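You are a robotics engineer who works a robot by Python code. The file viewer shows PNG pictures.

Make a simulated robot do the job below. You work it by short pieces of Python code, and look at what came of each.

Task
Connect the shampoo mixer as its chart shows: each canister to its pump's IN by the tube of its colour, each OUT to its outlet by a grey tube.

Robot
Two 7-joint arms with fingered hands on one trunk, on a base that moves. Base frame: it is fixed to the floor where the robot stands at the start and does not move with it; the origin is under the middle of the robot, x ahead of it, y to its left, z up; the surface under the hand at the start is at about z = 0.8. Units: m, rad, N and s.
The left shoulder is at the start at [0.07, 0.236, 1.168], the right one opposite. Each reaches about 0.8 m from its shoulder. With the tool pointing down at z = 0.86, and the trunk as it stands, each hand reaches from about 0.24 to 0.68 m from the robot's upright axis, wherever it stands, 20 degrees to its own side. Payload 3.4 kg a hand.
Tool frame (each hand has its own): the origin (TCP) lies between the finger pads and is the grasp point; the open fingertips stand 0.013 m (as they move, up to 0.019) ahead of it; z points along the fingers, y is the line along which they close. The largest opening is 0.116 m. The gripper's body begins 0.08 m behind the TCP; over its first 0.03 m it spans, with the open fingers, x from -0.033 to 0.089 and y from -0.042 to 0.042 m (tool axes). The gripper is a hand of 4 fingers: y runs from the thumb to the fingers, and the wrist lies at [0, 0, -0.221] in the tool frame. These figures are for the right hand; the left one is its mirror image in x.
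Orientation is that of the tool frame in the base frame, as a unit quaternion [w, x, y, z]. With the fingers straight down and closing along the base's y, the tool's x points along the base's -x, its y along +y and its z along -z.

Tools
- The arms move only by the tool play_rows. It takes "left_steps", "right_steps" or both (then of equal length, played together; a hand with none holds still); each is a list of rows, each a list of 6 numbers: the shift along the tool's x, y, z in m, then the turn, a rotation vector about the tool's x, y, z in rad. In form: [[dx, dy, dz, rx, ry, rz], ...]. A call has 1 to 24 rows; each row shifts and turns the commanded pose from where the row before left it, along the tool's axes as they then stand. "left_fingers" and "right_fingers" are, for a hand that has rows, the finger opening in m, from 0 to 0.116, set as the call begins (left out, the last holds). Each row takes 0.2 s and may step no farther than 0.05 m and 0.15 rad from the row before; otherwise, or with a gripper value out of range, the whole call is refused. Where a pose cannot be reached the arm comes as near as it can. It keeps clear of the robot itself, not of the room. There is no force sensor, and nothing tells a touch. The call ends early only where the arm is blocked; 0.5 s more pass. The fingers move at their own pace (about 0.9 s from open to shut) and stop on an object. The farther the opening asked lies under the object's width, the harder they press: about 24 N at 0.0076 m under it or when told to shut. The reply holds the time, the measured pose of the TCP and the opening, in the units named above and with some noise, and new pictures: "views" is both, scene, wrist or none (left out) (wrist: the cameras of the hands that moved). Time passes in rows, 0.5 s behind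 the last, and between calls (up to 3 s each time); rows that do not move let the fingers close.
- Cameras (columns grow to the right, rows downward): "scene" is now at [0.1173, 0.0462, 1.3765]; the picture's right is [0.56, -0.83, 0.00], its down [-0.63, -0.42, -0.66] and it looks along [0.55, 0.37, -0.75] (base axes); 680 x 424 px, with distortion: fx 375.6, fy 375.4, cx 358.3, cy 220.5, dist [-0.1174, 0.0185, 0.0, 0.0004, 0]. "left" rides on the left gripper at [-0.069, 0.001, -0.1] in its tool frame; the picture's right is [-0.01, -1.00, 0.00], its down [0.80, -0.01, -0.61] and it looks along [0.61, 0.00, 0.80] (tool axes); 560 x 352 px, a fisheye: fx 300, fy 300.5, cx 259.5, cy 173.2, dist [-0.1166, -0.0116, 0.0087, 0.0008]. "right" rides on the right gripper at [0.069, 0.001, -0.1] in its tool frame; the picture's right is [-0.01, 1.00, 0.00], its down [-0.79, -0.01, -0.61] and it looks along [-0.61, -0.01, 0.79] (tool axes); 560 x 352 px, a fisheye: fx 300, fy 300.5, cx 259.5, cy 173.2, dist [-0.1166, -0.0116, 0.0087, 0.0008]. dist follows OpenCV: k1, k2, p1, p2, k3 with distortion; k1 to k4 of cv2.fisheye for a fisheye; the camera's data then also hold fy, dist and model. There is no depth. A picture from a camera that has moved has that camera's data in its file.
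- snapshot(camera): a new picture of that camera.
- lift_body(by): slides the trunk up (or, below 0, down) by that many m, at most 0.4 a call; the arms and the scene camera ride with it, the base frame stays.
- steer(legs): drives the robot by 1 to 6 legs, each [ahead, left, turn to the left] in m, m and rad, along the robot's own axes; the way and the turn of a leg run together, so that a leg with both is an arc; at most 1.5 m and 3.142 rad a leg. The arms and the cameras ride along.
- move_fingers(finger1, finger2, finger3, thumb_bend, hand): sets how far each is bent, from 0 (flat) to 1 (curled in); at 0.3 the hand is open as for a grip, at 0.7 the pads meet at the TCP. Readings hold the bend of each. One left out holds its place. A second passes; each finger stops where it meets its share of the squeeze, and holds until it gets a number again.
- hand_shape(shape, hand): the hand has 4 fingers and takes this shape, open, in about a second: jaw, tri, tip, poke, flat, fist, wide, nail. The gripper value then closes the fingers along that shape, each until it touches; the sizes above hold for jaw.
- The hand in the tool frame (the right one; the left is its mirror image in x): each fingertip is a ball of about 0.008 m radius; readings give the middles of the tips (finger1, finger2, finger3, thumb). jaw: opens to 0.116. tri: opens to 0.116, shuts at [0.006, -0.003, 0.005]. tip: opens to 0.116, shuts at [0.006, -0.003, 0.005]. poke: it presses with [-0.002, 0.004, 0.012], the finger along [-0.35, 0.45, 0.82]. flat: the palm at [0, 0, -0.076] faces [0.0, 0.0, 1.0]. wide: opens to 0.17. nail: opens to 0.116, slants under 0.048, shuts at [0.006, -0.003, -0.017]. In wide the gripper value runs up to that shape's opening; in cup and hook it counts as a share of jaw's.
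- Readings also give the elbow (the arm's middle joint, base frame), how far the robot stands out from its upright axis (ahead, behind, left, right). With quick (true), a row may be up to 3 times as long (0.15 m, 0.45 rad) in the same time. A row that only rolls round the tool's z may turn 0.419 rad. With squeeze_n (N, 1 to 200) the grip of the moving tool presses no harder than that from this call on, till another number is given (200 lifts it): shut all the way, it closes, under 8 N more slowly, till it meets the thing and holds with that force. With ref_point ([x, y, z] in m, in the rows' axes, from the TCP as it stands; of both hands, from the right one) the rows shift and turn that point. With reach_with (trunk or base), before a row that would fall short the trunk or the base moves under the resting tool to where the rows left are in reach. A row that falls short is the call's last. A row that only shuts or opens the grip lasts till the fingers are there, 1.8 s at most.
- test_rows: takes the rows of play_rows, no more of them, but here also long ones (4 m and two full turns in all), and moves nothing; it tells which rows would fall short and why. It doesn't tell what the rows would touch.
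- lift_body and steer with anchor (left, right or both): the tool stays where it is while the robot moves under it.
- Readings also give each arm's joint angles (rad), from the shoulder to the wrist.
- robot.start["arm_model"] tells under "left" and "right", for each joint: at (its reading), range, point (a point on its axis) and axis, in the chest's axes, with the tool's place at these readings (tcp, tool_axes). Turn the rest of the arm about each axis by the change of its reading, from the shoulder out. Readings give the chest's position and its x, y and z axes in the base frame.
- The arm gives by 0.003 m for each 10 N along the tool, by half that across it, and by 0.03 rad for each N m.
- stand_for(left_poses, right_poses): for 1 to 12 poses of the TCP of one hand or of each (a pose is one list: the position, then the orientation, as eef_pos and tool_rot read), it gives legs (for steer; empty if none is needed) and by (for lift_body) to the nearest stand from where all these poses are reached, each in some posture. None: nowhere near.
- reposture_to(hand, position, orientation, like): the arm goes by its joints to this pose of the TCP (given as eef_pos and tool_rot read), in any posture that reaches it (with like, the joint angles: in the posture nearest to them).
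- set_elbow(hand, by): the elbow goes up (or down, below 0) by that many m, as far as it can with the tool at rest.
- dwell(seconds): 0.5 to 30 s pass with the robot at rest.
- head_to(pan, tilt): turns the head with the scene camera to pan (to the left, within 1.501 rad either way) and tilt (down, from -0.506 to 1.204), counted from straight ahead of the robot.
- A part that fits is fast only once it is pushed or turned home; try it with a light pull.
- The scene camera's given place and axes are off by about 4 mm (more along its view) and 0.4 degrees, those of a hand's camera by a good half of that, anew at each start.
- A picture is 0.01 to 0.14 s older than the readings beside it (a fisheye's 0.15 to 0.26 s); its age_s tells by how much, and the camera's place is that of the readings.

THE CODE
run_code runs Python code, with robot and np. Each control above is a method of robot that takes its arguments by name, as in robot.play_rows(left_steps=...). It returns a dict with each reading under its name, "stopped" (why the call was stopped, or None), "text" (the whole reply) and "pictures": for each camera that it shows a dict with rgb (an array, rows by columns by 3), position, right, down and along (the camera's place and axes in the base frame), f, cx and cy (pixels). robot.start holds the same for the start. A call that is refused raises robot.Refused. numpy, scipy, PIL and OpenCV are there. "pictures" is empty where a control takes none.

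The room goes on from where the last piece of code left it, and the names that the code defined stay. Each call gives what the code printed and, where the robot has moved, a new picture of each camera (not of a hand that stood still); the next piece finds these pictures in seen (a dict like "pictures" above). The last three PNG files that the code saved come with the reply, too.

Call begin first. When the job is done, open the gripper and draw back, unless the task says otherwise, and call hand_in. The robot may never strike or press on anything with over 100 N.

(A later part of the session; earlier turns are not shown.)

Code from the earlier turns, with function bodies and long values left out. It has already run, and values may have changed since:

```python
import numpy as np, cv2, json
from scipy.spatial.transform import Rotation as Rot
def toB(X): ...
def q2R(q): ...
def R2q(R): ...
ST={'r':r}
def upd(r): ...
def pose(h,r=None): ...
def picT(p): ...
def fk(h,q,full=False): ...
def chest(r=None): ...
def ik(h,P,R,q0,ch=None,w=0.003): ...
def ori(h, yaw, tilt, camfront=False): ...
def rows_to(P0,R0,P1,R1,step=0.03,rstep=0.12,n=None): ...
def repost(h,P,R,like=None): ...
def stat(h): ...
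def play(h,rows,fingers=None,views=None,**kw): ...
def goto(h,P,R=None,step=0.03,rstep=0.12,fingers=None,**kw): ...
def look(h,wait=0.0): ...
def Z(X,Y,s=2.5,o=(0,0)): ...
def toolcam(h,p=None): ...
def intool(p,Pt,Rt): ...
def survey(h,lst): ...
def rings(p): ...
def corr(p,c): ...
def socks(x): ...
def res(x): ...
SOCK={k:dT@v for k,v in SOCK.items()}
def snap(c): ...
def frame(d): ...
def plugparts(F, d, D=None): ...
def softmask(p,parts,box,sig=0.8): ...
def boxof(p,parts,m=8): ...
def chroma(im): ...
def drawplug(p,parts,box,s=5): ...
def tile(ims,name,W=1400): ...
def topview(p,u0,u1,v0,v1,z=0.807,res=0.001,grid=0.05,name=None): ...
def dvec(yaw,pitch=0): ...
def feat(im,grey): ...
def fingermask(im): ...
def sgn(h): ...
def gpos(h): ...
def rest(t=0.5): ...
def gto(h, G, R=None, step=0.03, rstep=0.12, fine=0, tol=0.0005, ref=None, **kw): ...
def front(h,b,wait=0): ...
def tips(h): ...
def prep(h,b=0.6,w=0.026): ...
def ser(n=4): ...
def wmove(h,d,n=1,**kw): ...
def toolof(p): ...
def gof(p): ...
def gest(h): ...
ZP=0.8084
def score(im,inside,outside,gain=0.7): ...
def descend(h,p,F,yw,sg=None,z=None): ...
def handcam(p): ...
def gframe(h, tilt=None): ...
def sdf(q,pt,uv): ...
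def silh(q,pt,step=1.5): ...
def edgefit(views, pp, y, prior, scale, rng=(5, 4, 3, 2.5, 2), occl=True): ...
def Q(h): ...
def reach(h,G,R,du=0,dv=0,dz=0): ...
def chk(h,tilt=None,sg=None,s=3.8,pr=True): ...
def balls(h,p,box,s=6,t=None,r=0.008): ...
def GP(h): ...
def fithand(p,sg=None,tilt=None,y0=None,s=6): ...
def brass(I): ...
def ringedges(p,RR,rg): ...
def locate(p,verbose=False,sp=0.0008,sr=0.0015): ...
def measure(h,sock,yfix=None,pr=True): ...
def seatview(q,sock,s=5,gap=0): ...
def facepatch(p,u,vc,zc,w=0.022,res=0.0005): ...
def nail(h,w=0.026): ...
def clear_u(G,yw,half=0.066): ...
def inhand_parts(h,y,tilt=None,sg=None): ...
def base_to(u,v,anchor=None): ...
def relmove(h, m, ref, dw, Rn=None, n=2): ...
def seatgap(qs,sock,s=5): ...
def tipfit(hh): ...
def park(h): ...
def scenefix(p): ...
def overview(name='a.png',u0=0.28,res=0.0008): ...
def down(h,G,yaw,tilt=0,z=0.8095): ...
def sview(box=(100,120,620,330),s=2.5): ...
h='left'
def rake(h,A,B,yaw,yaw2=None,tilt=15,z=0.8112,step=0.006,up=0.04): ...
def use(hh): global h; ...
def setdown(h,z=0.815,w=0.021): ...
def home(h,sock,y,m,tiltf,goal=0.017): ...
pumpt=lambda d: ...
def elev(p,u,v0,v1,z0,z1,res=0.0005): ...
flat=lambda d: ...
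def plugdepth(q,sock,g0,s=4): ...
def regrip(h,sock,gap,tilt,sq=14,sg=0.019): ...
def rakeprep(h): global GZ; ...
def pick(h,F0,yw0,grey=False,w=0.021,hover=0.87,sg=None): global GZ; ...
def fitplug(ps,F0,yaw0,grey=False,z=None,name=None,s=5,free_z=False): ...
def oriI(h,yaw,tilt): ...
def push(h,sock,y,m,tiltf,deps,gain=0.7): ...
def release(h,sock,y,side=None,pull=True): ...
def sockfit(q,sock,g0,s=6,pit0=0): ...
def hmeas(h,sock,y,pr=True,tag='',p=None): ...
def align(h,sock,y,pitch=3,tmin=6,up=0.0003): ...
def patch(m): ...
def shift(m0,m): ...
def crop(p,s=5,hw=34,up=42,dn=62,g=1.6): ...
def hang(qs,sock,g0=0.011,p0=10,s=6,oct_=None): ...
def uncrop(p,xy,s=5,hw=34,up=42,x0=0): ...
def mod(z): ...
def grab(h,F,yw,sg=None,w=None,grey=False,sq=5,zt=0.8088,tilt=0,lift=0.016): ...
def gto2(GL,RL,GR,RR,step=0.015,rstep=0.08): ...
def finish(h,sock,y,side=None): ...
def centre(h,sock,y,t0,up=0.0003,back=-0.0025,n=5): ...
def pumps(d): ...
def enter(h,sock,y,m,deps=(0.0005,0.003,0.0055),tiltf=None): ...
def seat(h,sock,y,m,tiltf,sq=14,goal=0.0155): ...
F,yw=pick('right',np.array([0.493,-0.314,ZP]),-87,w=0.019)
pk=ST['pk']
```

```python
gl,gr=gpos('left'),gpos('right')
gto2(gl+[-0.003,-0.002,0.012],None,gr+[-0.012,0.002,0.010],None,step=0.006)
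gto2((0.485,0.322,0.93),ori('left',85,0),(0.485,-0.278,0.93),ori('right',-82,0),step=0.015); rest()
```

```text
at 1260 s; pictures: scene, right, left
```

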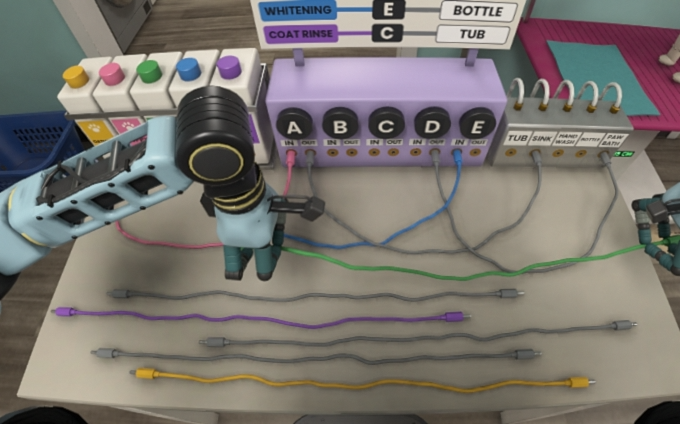

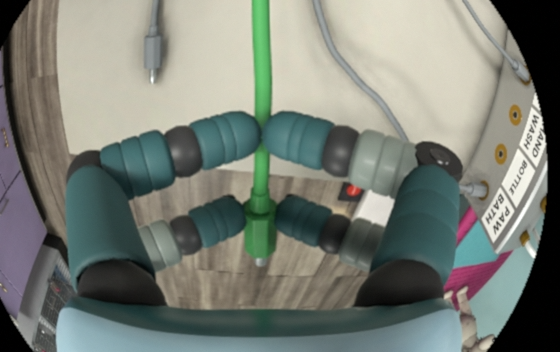

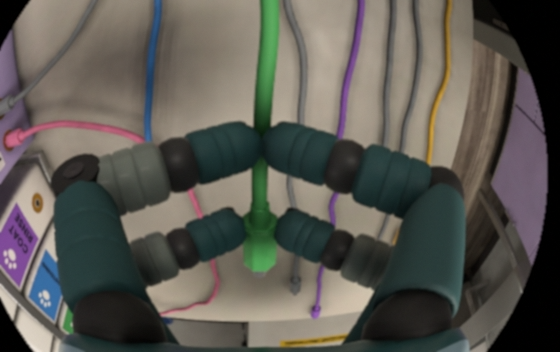

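```python
RX=lambda a: Rot.from_euler('x',a,degrees=True).as_matrix()
gto2((0.53,0.45,0.97),ori('left',65,0),(0.53,-0.13,0.97),ori('right',-62,0),step=0.02)
base_to(0.13,0.255); 
gto2((0.63,0.515,0.93),ori('left',15,3),(0.63,0.05,0.93),ori('right',-15,3),step=0.015); rest()
print(reach('right',(0.711,SOCK['Din'][1],0.845),RX(-16)@ori('right',0,20)), reach('left',(0.711,SOCK['Aloe'][1],0.845),ori('left',0,4)))
use('left'); ROLL=0
gto(h,(0.650,SOCK['Aloe'][1],0.858),oriI(h,0,6),step=0.012,rstep=0.06); rest()
p,y,tipT,d,im=chk(h,0); tile([im,crop(snap('right'),4)],'a.png')
```

```text
base [0.1298 0.2562 1.1774] 0.003
(array([ 1.13,  0.59, -1.43,  1.53,  0.77, -1.47, -0.64]), np.float64(0.0), array([ 0.42, -0.11,  1.07])) (array([ 1.08,  0.7 , -1.19,  1.31,  1.16, -1.46, -1.02]), np.float64(0.0001), array([0.4 , 0.65, 1.07]))
t 1272.2 plug [-0.1 -0.2  0.4] [-0.  -3.7] sep 25.9 tipz [-18.1 -18.4] tipy [ 12.7 -13.2]
at 1272 s; pictures: scene, right, left, a.png
```

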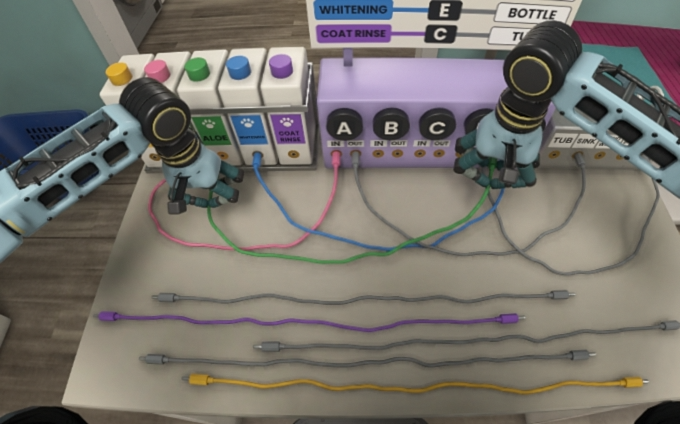

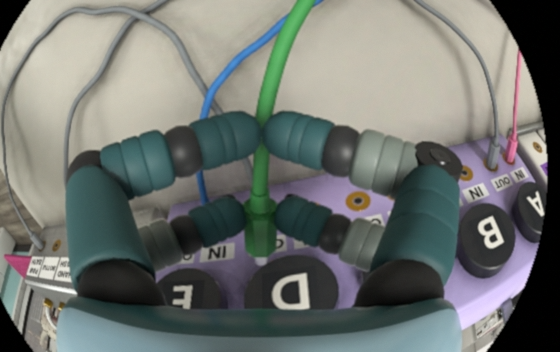

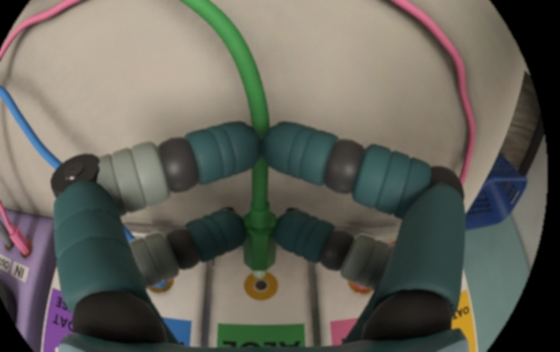

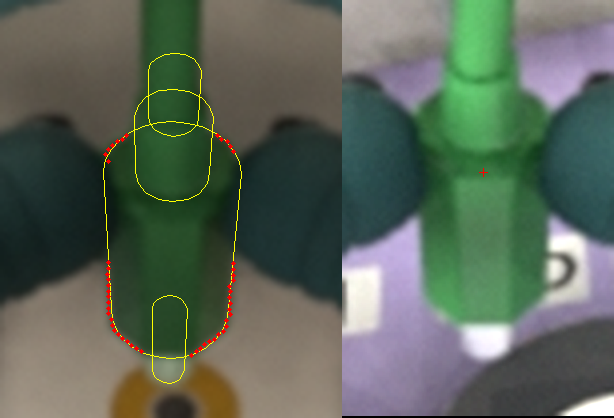

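```python
m,y,ims=align(h,'Aloe',y); tile(ims,'a.png')
```

```text
refit [-0.1 -0.2  0.5] [ 0.1 -4.3]
a0 depth -7.6 tip [-0.6 -0. ] C [-0.5 -1.7] tilt 7.1 edges 71 sep 25.9
a1 depth -3.5 tip [ 0.6 -0. ] C [ 0.7 -1.6] tilt 7.1 edges 77 sep 25.9
a2 depth -2.4 tip [ 0.7 -0.3] C [ 0.8 -1.9] tilt 7.1 edges 77 sep 25.9
a3 depth -2.5 tip [-0.3  1.2] C [-0.1 -0.5] tilt 7.2 edges 74 sep 25.9
a4 depth -2.4 tip [0.9 0.2] C [ 1.  -1.5] tilt 7.2 edges 75 sep 25.9
a5 depth -1.2 tip [-0.1  0.4] C [ 0.1 -1.2] tilt 7.1 edges 77 sep 25.9
at 1283 s; pictures: scene, left, a.png
```

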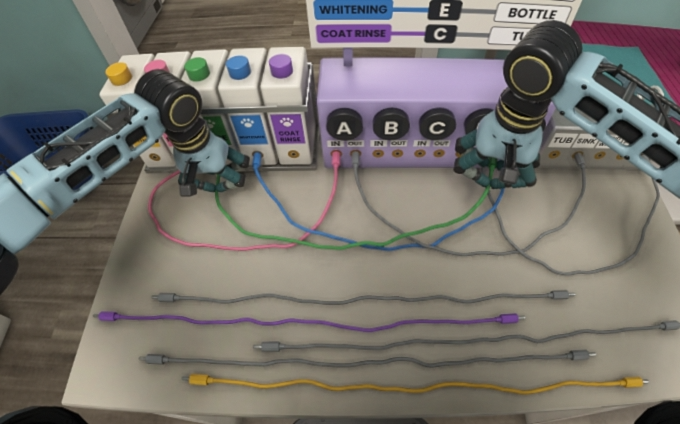

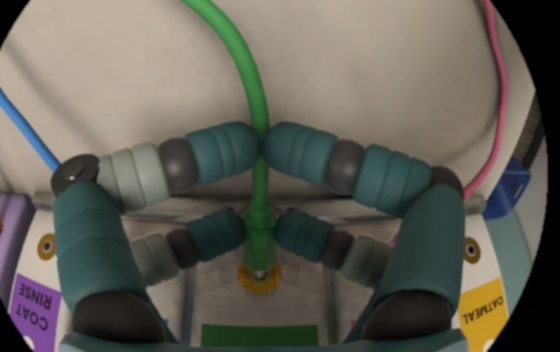

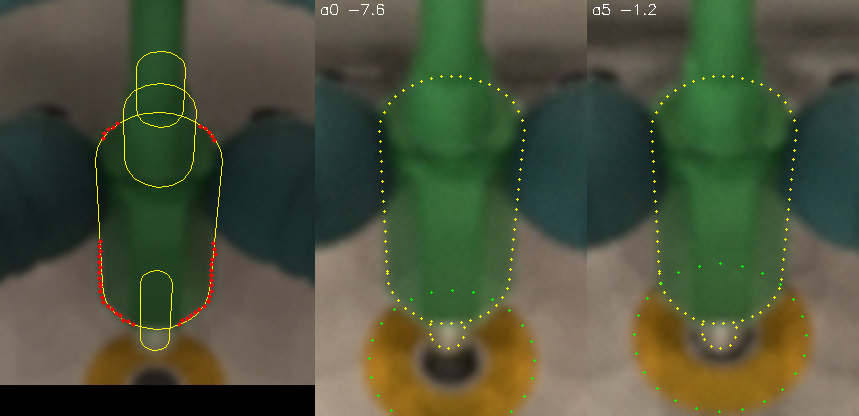

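```python
flat=lambda d: 5.5
m,ims,ok=seat(h,'Aloe',y,m,flat); print(ok)
if ok and m['dep']>0.014:
    yy,im2=finish(h,'Aloe',y); ims=ims[-2:]+im2
tile(ims,'a.png')
```

```text
p0 depth -0.4 tip [-0.8  0.1] C [-0.7 -1.8] tilt 7.6 edges 78 sep 25.9
   shift (np.int64(0), np.int64(0), 0.93)
p3 depth 1.6 tip [-0.6  0.8] C [-0.6 -0.8] tilt 7.1 edges 79 sep 25.9
   shift (np.int64(0), np.int64(0), 0.95)
p6 depth 4.7 tip [-1.3  0.8] C [-1.2 -0.9] tilt 7.3 edges 85 sep 25.9
   shift (np.int64(0), np.int64(1), 0.85)
sq depth 4.8 tip [-1.1  0.2] C [-1.1 -1.5] tilt 7.3 edges 90 sep 24.3
p8 depth 7.0 tip [-0.8  1. ] C [-0.9  0.2] tilt 5.7 edges 94 sep 24.3
   shift (np.int64(0), np.int64(0), 0.92)
p10 depth 9.0 tip [-0.5  1.5] C [-0.5  0.6] tilt 5.8 edges 98 sep 24.3
   shift (np.int64(0), np.int64(0), 0.93)
p12 depth 13.0 tip [0.2 1. ] C [0.2 0.4] tilt 5.3 edges 98 sep 24.3
p14 depth 13.3 tip [-0.3  0.9] C [-0.4  0.3] tilt 5.4 edges 93 sep 24.3
p17 depth 13.9 tip [-0.1  1.2] C [-0.2  0.5] tilt 5.5 edges 99 sep 24.3
p18 depth 15.5 tip [0.5 1.3] C [0.6 0.5] tilt 5.7 edges 99 sep 23.8
   shift (np.int64(0), np.int64(-2), 0.78)
True
pull: hand came back -0.2 of 5 mm
Aloe gap mm 0.1 yaw,pitch [-0.4  2. ] edges [65, 58]
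at 1307 s; pictures: scene, left, a.png
```

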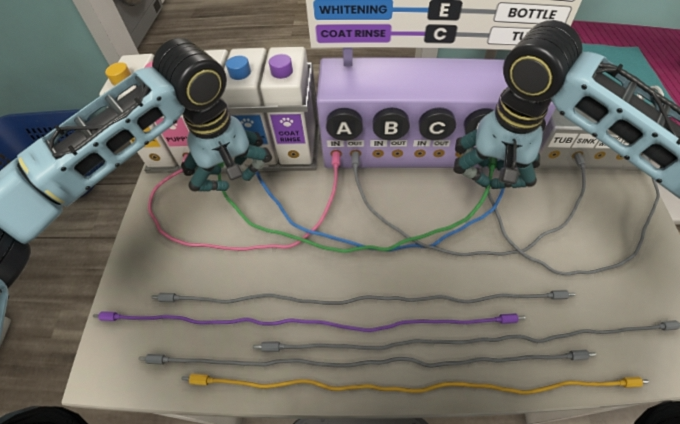

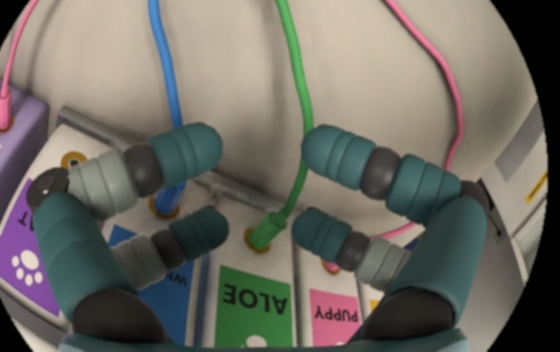

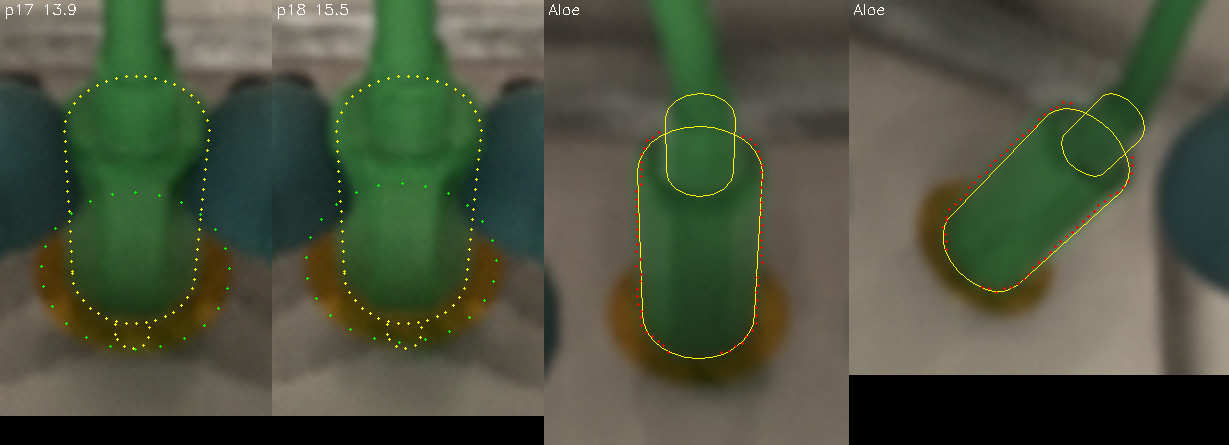

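```python
gto('left',(0.58,0.52,0.96),None)
use('right'); ROLL=-16
S=SOCK['Din']; gto(h,(0.645,S[1],0.868),oriI(h,0,6),step=0.012,rstep=0.06); rest()
p,y,tipT,d,im=chk(h,0)
m,y,ims=align(h,'Din',y); tile([im]+ims,'a.png')
```

```text
t 1310.8 plug [ 0.  -0.  -0.6] [ 0.2 -2. ] sep 25.2 tipz [-18.  -18.5] tipy [ 12.6 -12.6]
refit [ 0.  -0.  -0.4] [-1.  -0.1]
a0 depth -9.6 tip [-1.   1.2] C [-2.1 -2. ] tilt 5.9 edges 191 sep 25.2
a1 depth -3.8 tip [ 0.4 -0.1] C [-0.6 -3.3] tilt 5.8 edges 185 sep 25.2
a2 depth -1.6 tip [0.9 0.2] C [-0.2 -2.9] tilt 5.7 edges 192 sep 25.2
a3 depth -1.1 tip [-0.3 -0.3] C [-1.4 -3.6] tilt 6.0 edges 196 sep 25.2
at 1319 s; pictures: scene, right, left, a.png
```

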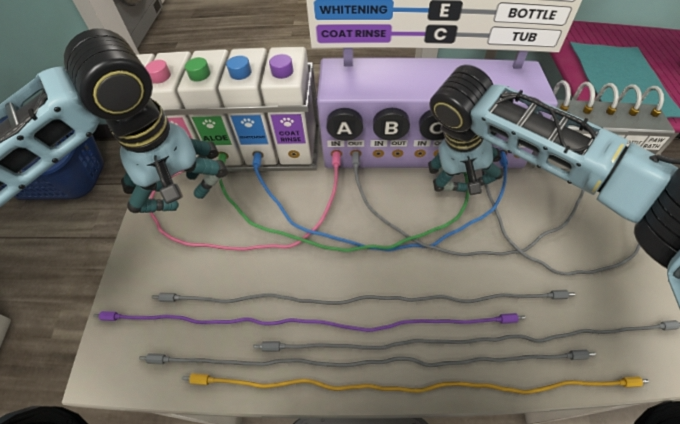

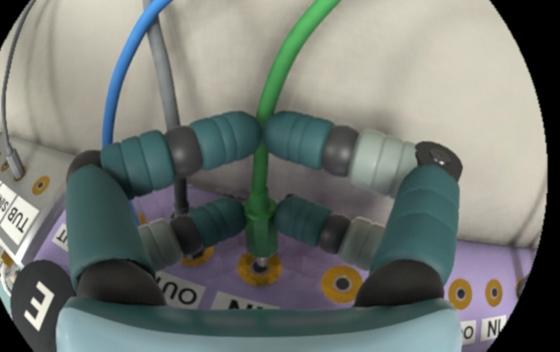

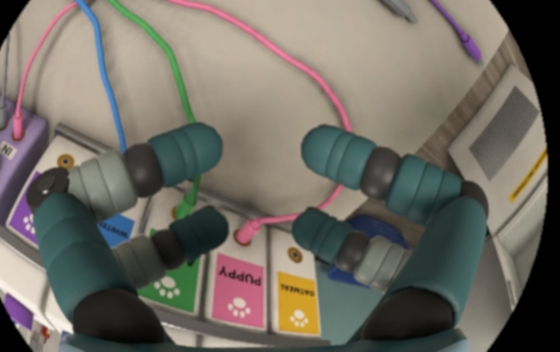

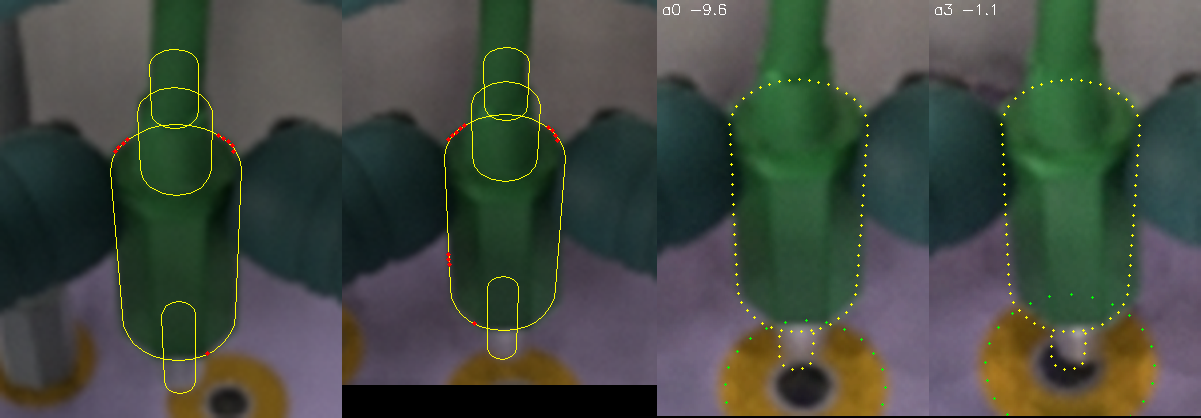

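```python
y=np.array([0,0.0,-0.0005,0.4,-2.2])
m=centre(h,'Din',y,6); tile([m['im'],crop(m['p'],6)],'a.png')
```

```text
a0 depth -3.5 tip [-0.8  0.3] C [-1.4 -1.7] tilt 5.8 edges 195 sep 25.2
a1 depth -3.6 tip [-0.2  0.6] C [-0.8 -1.4] tilt 5.8 edges 196 sep 25.2
a2 depth -1.8 tip [0.5 0.2] C [-0.1 -1.9] tilt 5.9 edges 191 sep 25.2
at 1323 s; pictures: scene, a.png
```

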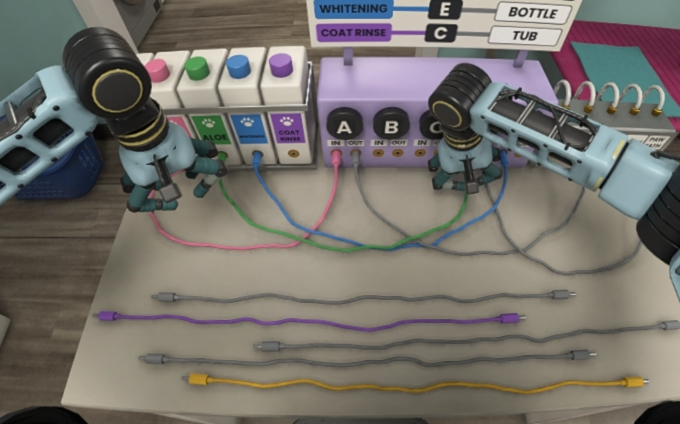

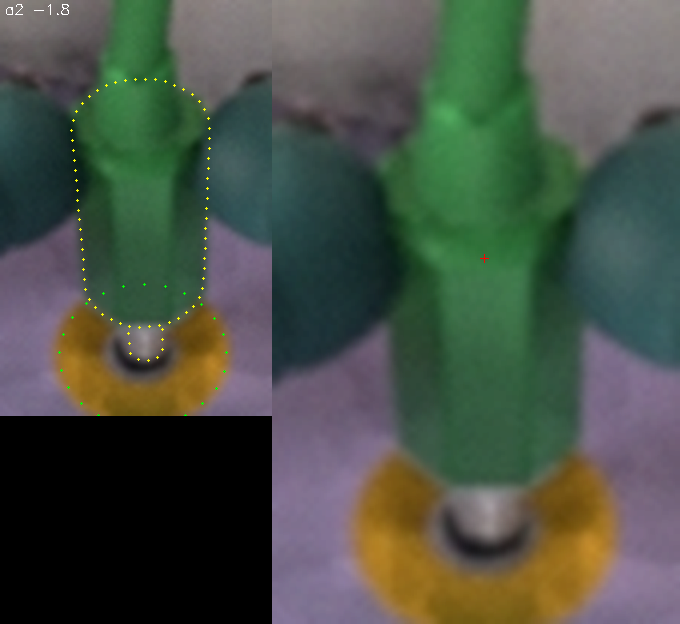

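```python
m,ims,ok=seat(h,'Din',y,m,pumps); print(ok)
if ok and m['dep']>0.014:
    yy,im2=finish(h,'Din',y); ims=ims[-2:]+im2
tile(ims,'a.png')
```

```text
p0 depth 1.1 tip [0.5 0.7] C [-0.  -1.4] tilt 5.9 edges 186 sep 25.2
   shift (np.int64(0), np.int64(0), 0.97)
p3 depth 2.1 tip [-0.3  0.8] C [-0.9 -1.3] tilt 6.0 edges 181 sep 25.2
   shift (np.int64(0), np.int64(0), 0.95)
p6 depth 5.3 tip [0.1 1. ] C [-0.4 -1.2] tilt 6.0 edges 170 sep 25.2
   shift (np.int64(0), np.int64(0), 0.88)
sq depth 5.8 tip [0.2 0.8] C [-0.3 -1.3] tilt 5.9 edges 168 sep 23.7
p8 depth 6.5 tip [0.7 2.6] C [-0.6 -1.2] tilt 9.2 edges 172 sep 23.7
   shift (np.int64(0), np.int64(1), 0.93)
p10 depth 8.4 tip [1.4 4.6] C [-0.1 -0.3] tilt 11.2 edges 171 sep 23.7
   shift (np.int64(0), np.int64(1), 0.87)
p12 depth 9.9 tip [2.3 5.9] C [ 0.5 -0.5] tilt 13.8 edges 164 sep 23.7
p14 depth 14.7 tip [2.8 8.3] C [0.5 0.3] tilt 16.7 edges 149 sep 23.7
p17 depth 16.1 tip [ 3.5 10.1] C [0.8 0.7] tilt 19.3 edges 149 sep 23.7
   shift (np.int64(-1), np.int64(3), 0.67)
True
pull: hand came back 0.4 of 5 mm
Din gap mm -1.0 yaw,pitch [3.7 4.2] edges [28, 28]
at 1344 s; pictures: scene, right, a.png
```

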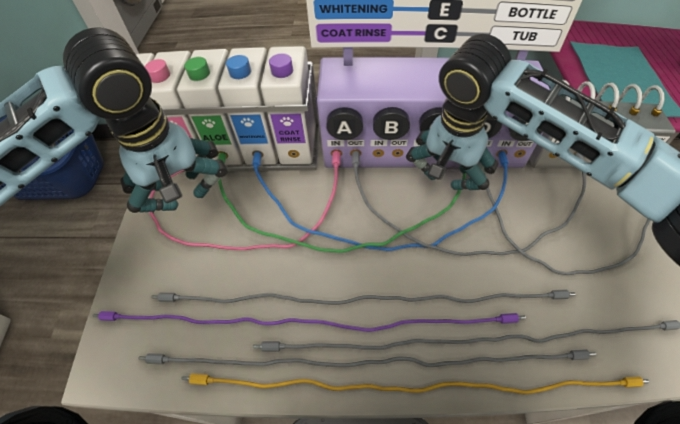

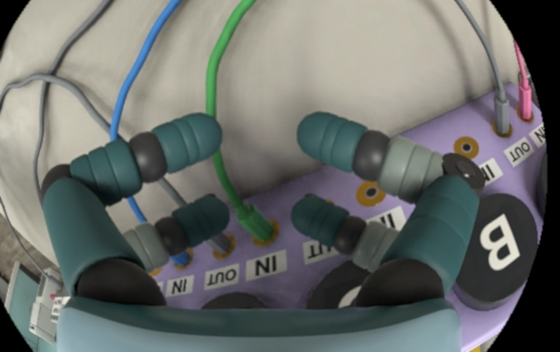

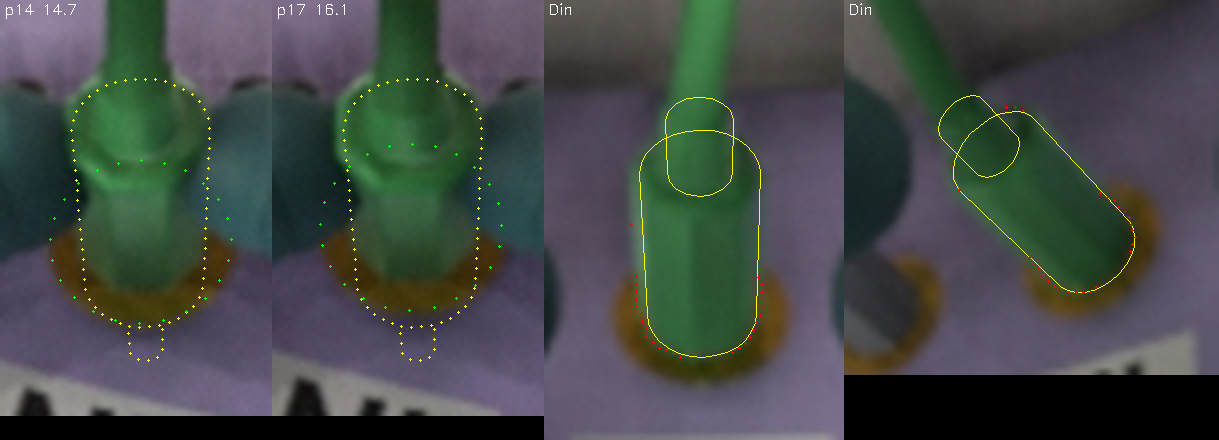

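```python
ROLL=0
gto2((0.56,0.52,0.96),ori('left',45,0),(0.56,-0.05,0.96),ori('right',-50,0),step=0.03,rstep=0.1)
base_to(-0.02,0.17); rest()
print(reach('left',(0.335,0.49,0.91),ori('left',88,0)),reach('right',(0.318,-0.145,0.91),ori('right',-90,0)))
F,yw=pick('left',np.array([0.335,0.504,ZP]),88,w=0.018)
```

```text
base [-0.0213  0.1696  1.168 ] 0.003
(array([ 0.87,  1.41, -1.03,  2.26,  1.39, -1.51,  0.78]), np.float64(0.0), array([0.11, 0.67, 1.14])) (array([ 0.86,  1.46, -1.04,  2.34,  1.39, -1.49,  0.87]), np.float64(0.0001), array([ 0.1 , -0.34,  1.14]))
plug [0.3333 0.5017 0.8084] 88.3 max u 0.412 half 0.0171
at 1354 s; pictures: scene, right, left, a.png
```

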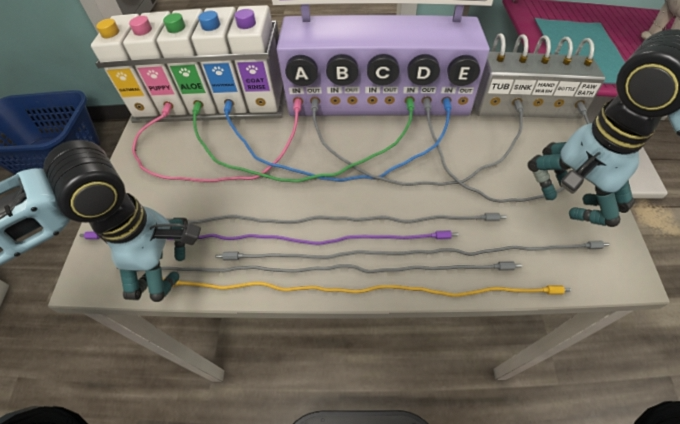

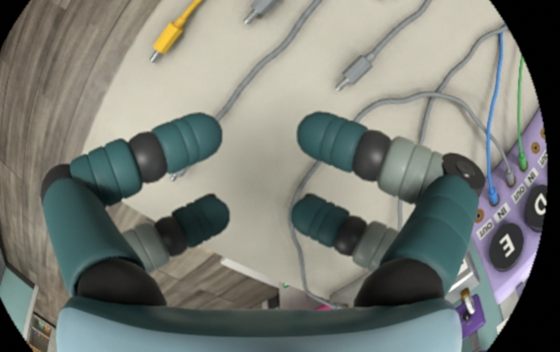

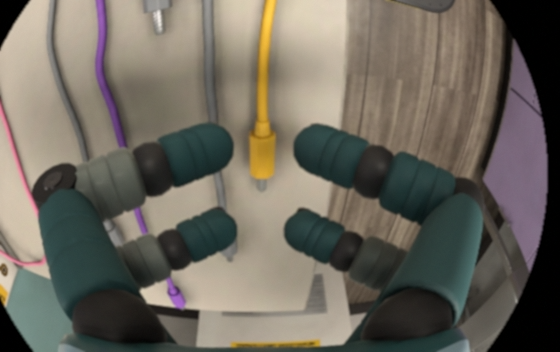

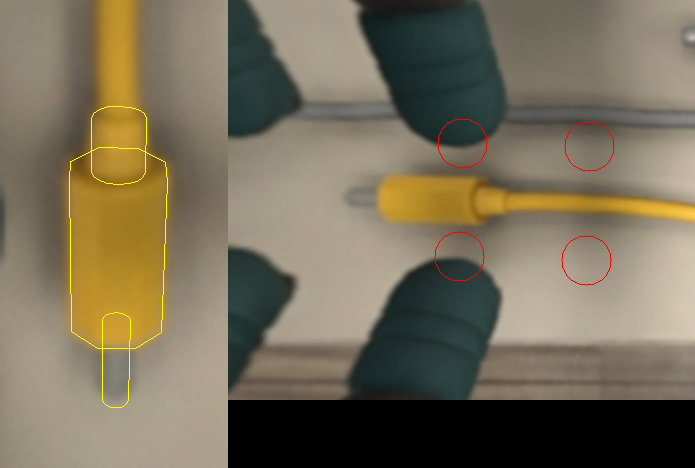

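```python
def sep(h): t=tips(h); return (t[1,1]-t[2,1])*1000
yL=grab('left',F,yw,w=0.017,lift=0.012); gL=ST['gr']
if sep('left')>24.8 and abs(yL[3])<5:
    F,yw=pick('right',np.array([0.318,-0.160,ZP]),-90,w=0.019); pk=ST['pk']
    if np.hypot(F[0]-0.318,F[1]+0.160)<0.012:
        yR=grab('right',F,yw); tile(gL[1:]+pk[1:]+ST['gr'],'a.png')
```

```text
down at [0.3329 0.4811 0.8093] plug [0.3334 0.5003 0.8084] 88.4 hand yaw 88.6 sg 0.0191 lat 0.0004
sep on table 25.5
t 1363.1 plug [-0.1 -0.3 -0.2] [ 1.1 -1. ] sep 25.5 tipz [-17.6 -17.1] tipy [ 13.3 -12.2]
plug [ 0.3164 -0.159   0.8084] -91.7 max u 0.397 half 0.0175
down at [ 0.3177 -0.1402  0.809 ] plug [ 0.3169 -0.1588  0.8084] -91.8 hand yaw -91.6 sg 0.0188 lat 0.0005
sep on table 26.7
t 1378.3 plug [-0.1 -0.  -0.7] [-0.8  1.2] sep 26.7 tipz [-18.4 -17.9] tipy [ 13.7 -13. ]
at 1378 s; pictures: scene, right, left, a.png
```

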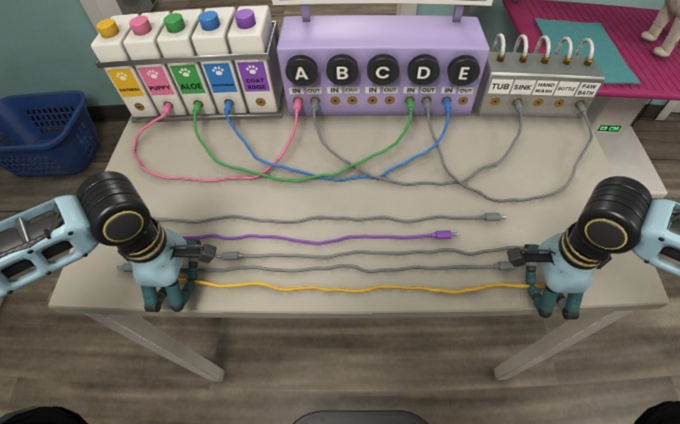

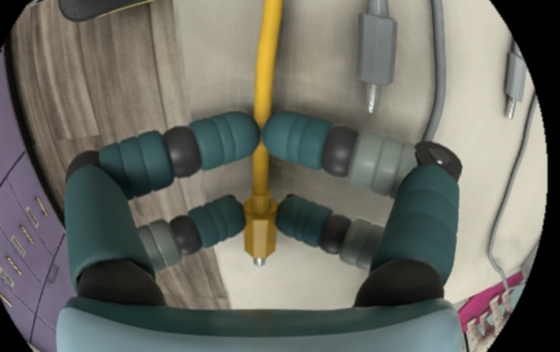

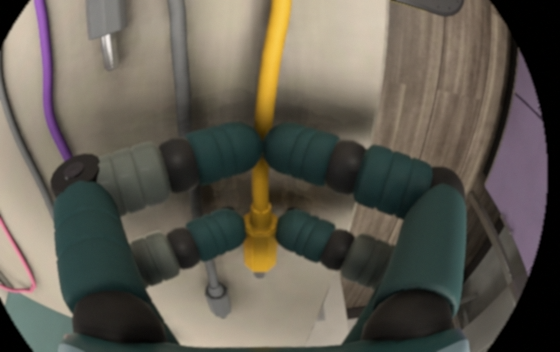

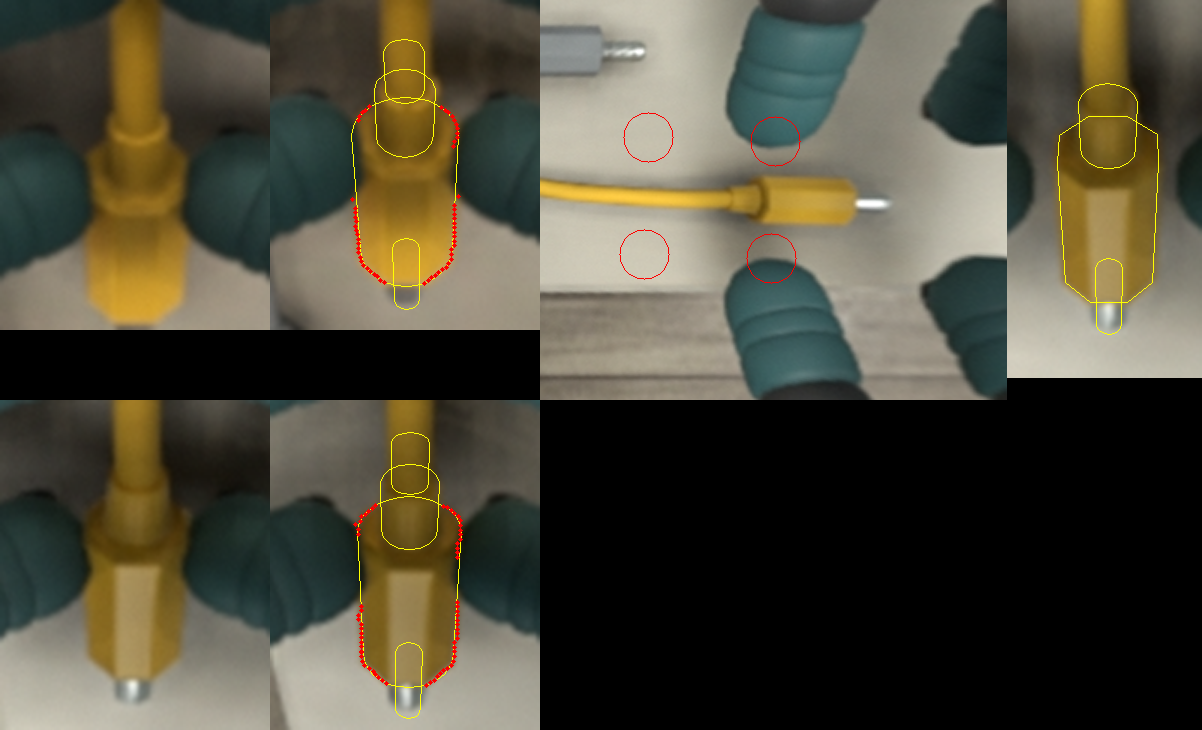

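```python
gto2((0.34,0.472,0.95),ori('left',82,0),(0.335,-0.128,0.95),ori('right',-82,0),step=0.015)
gto2((0.40,0.46,0.98),ori('left',62,0),(0.40,-0.09,0.98),ori('right',-62,0),step=0.02)
base_to(0.13,0.29); rest()
gto2((0.63,0.645,0.94),ori('left',12,3),(0.63,0.20,0.94),ori('right',-12,3),step=0.015); rest()
print(reach('right',(0.711,SOCK['Bin'][1],0.845),RX(10)@ori('right',0,20)), reach('left',(0.711,SOCK['Oat'][1],0.845),ori('left',0,5)))
use('left'); ROLL=0
gto(h,(0.650,SOCK['Oat'][1],0.866),oriI(h,0,6),step=0.012,rstep=0.06); rest()
p,y,tipT,d,im=chk(h,0); tile([im,crop(snap('right'),4)],'a.png')
```

```text
base [0.1271 0.2888 1.168 ] 0.0
(array([ 1.1 ,  0.46, -1.35,  1.45,  0.95, -1.18, -0.53]), np.float64(0.0), array([ 0.43, -0.05,  1.05])) (array([ 1.03,  0.84, -1.07,  1.21,  1.19, -1.43, -1.28]), np.float64(0.0001), array([0.37, 0.71, 1.07]))
t 1397.4 plug [-0.2 -0.1  0.4] [ 0.3 -4.6] sep 25.5 tipz [-17.6 -17.1] tipy [ 13.3 -12.2]
at 1398 s; pictures: scene, right, left, a.png
```

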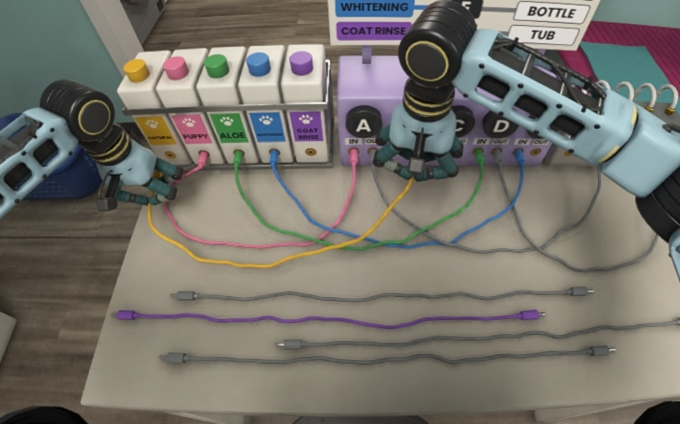

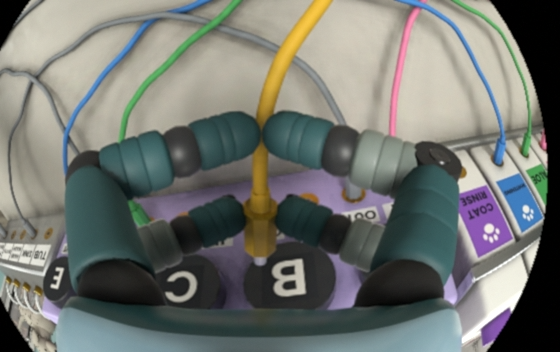

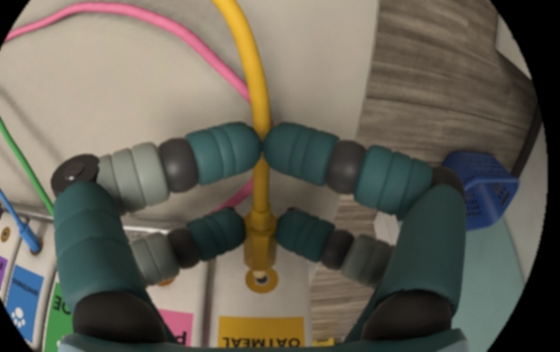

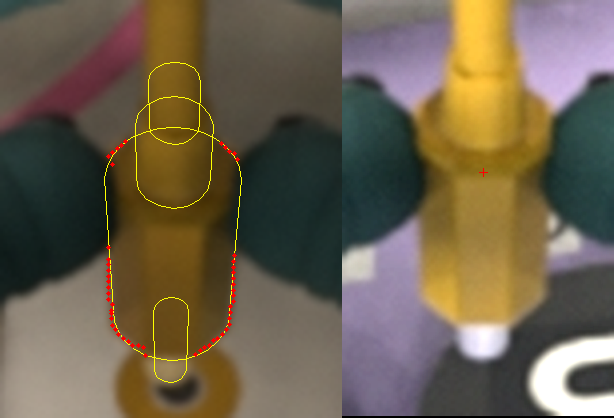

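```python
m,y,ims=align(h,'Oat',y); tile(ims+[crop(m['p'],4)],'a.png')
```

```text
refit [-0.1  0.2 -0.2] [-1.2 -3.7]
a0 depth -7.3 tip [-0.5  0.7] C [-0.5 -1.1] tilt 6.8 edges 31 sep 25.5
a1 depth -4.5 tip [-0.1 -1.1] C [-0.1 -2.9] tilt 6.8 edges 31 sep 25.5
a2 depth -1.5 tip [0.6 0.8] C [ 0.6 -1. ] tilt 6.8 edges 33 sep 25.5
a3 depth -1.4 tip [0.3 0.7] C [ 0.3 -1.1] tilt 6.8 edges 31 sep 25.5
at 1415 s; pictures: scene, left, a.png
```

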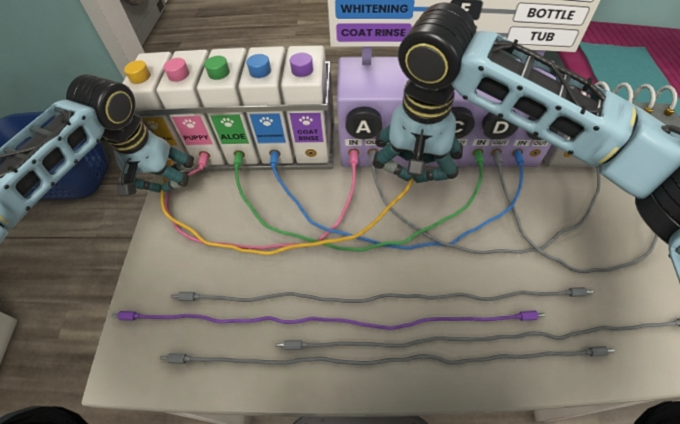

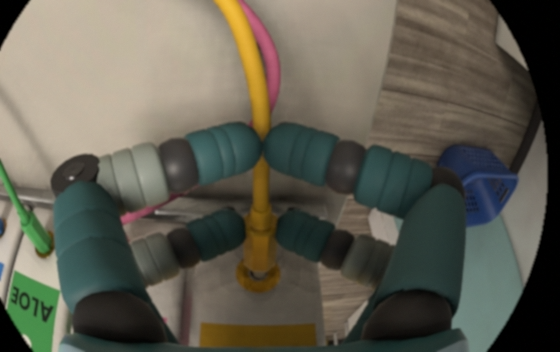

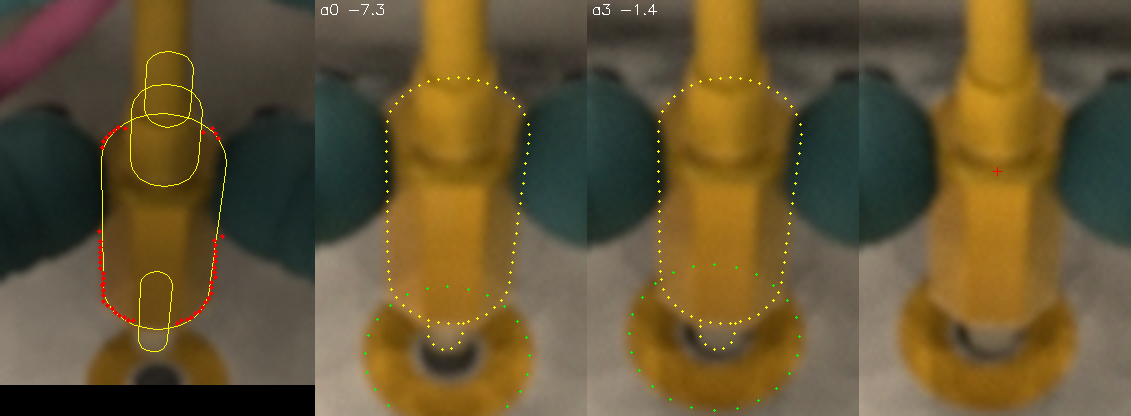

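```python
y=np.array([-0.0002,-0.0001,0.0003,0.5,-4.4])
m=centre(h,'Oat',y,7); tile([m['im'],crop(m['p'],6)],'a.png')
```

```text
a0 depth -1.5 tip [-0.  -0.4] C [-0.1 -1.8] tilt 6.6 edges 31 sep 25.5
a1 depth -1.3 tip [-0.1 -0.6] C [-0.2 -1.9] tilt 6.6 edges 30 sep 25.5
a2 depth -3.9 tip [0.8 0.7] C [ 0.7 -0.7] tilt 6.7 edges 30 sep 25.5
a3 depth -2.6 tip [0.1 0.6] C [ 0.  -0.7] tilt 6.7 edges 30 sep 25.5
at 1420 s; pictures: scene, a.png
```

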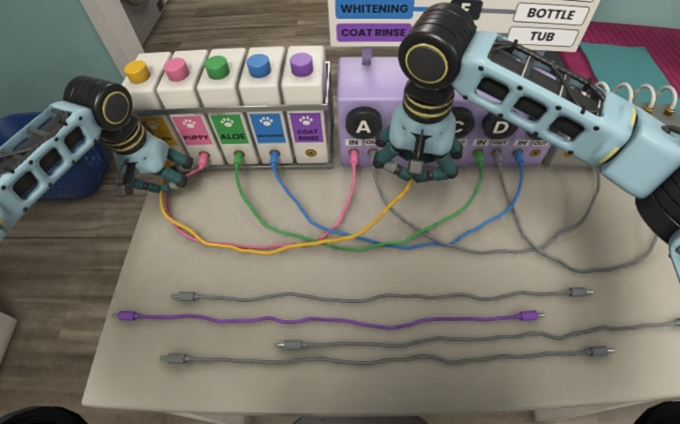

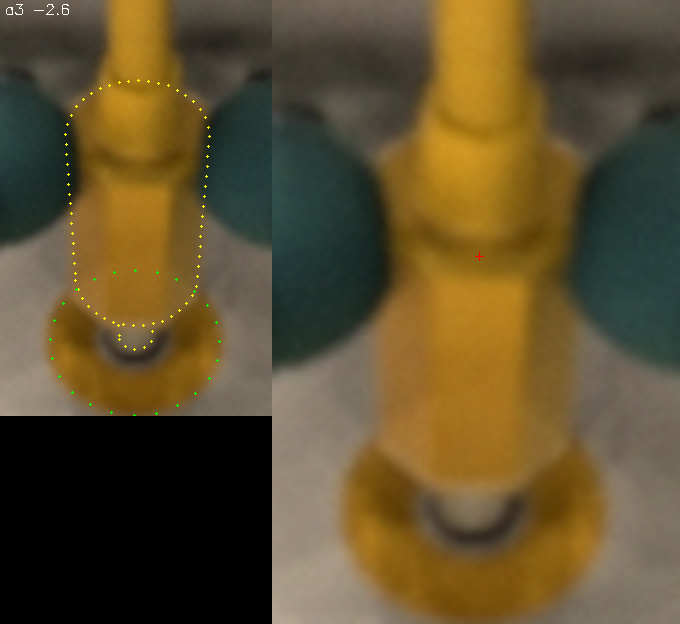

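```python
y[4]=-3.6; m=hmeas(h,'Oat',y); m['t0']=7
m,ims,ok=seat(h,'Oat',y,m,flat,goal=0.016); print(ok); tile(ims,'a.png')
```

```text
depth -2.6 tip [0.2 1. ] C [ 0.1 -0.8] tilt 6.7 edges 31 sep 25.5
p0 depth -0.6 tip [-1.2  1.2] C [-1.3 -0.8] tilt 7.0 edges 31 sep 25.5
   shift (np.int64(0), np.int64(0), 0.98)
p3 depth 1.7 tip [-0.2 -0.4] C [-0.3 -2.4] tilt 7.1 edges 32 sep 25.5
   shift (np.int64(0), np.int64(-1), 0.96)
p6 depth 5.4 tip [-0.1  1.4] C [ 0.1 -0.6] tilt 7.2 edges 32 sep 25.4
   shift (np.int64(1), np.int64(3), 0.77)
sq depth 5.7 tip [-0.3  1.2] C [-0.1 -0.9] tilt 7.1 edges 34 sep 24.6
p8 depth 7.7 tip [0.5 0.4] C [ 0.6 -0.7] tilt 5.5 edges 34 sep 24.6
   shift (np.int64(0), np.int64(0), 0.96)
p10 depth 8.1 tip [0.2 1.6] C [0.3 0.3] tilt 5.7 edges 31 sep 24.6
   shift (np.int64(0), np.int64(-1), 0.95)
p12 depth 10.3 tip [0.4 1.7] C [0.4 0.5] tilt 5.6 edges 33 sep 24.6
p14 depth 13.0 tip [0.1 1.7] C [-0.   0.6] tilt 5.4 edges 33 sep 24.6
p17 depth 13.6 tip [0.4 2.1] C [0.3 0.7] tilt 5.8 edges 32 sep 24.6
p18 depth 15.8 tip [0.6 0.8] C [ 0.5 -0.4] tilt 5.6 edges 29 sep 23.8
p18 depth 17.9 tip [0.7 0.1] C [ 0.7 -1. ] tilt 5.5 edges 25 sep 23.8
   shift (np.int64(1), np.int64(-3), 0.65)
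True
at 1440 s; pictures: scene, right, left, a.png
```

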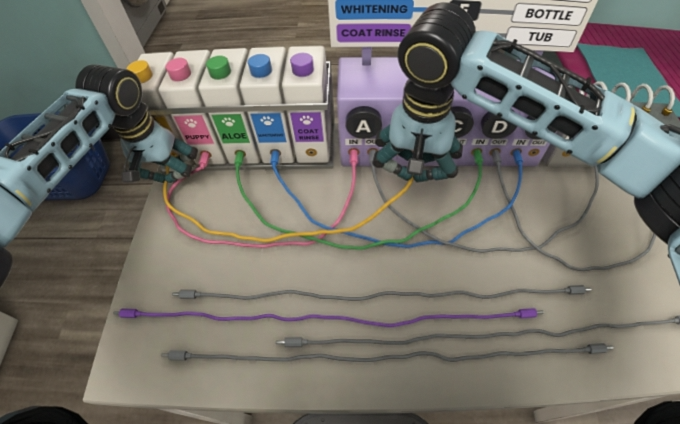

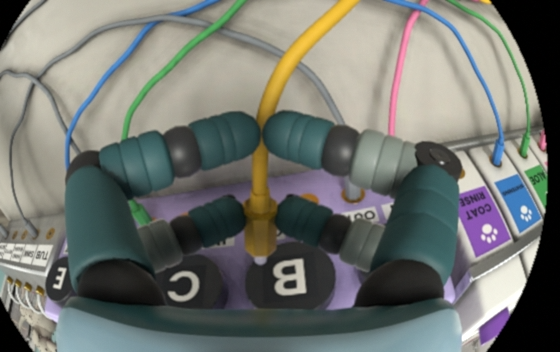

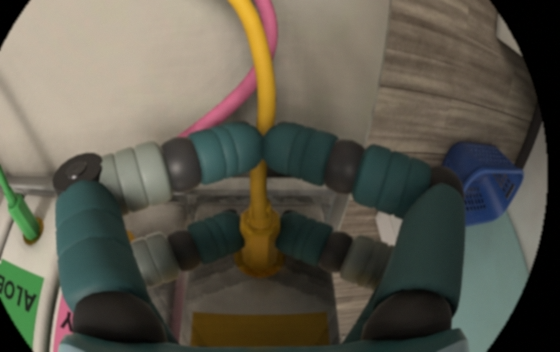

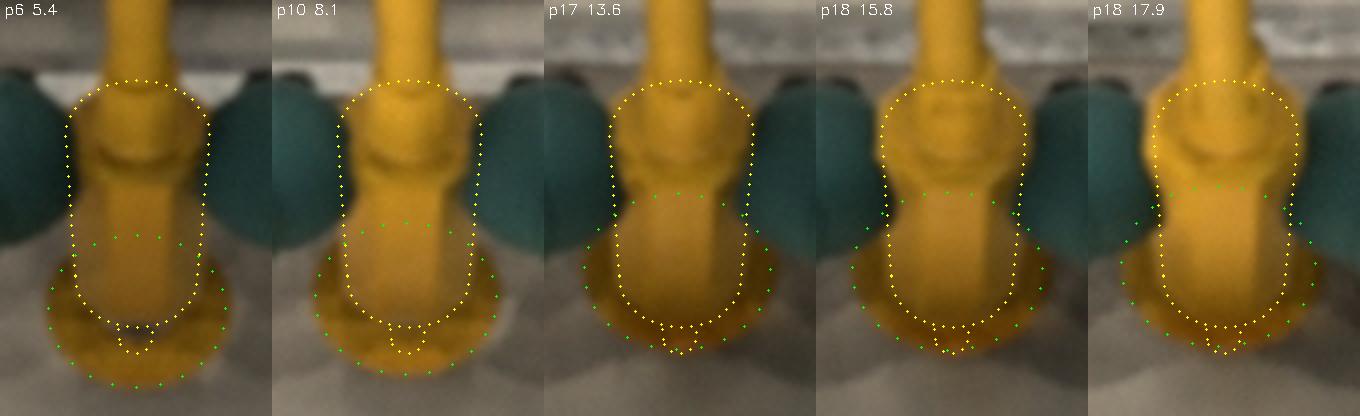

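```python
print(chest()[0])
yy,ims=finish(h,'Oat',y); tile(ims,'a.png'); print(chest()[0])
```

```text
[0.1213 0.2891 1.1704]
pull: hand came back 1.7 of 5 mm
Oat gap mm 0.0 yaw,pitch [0.4 1.1] edges [58, 58]
[0.1271 0.288  1.1684]
at 1455 s; pictures: scene, left, a.png
```

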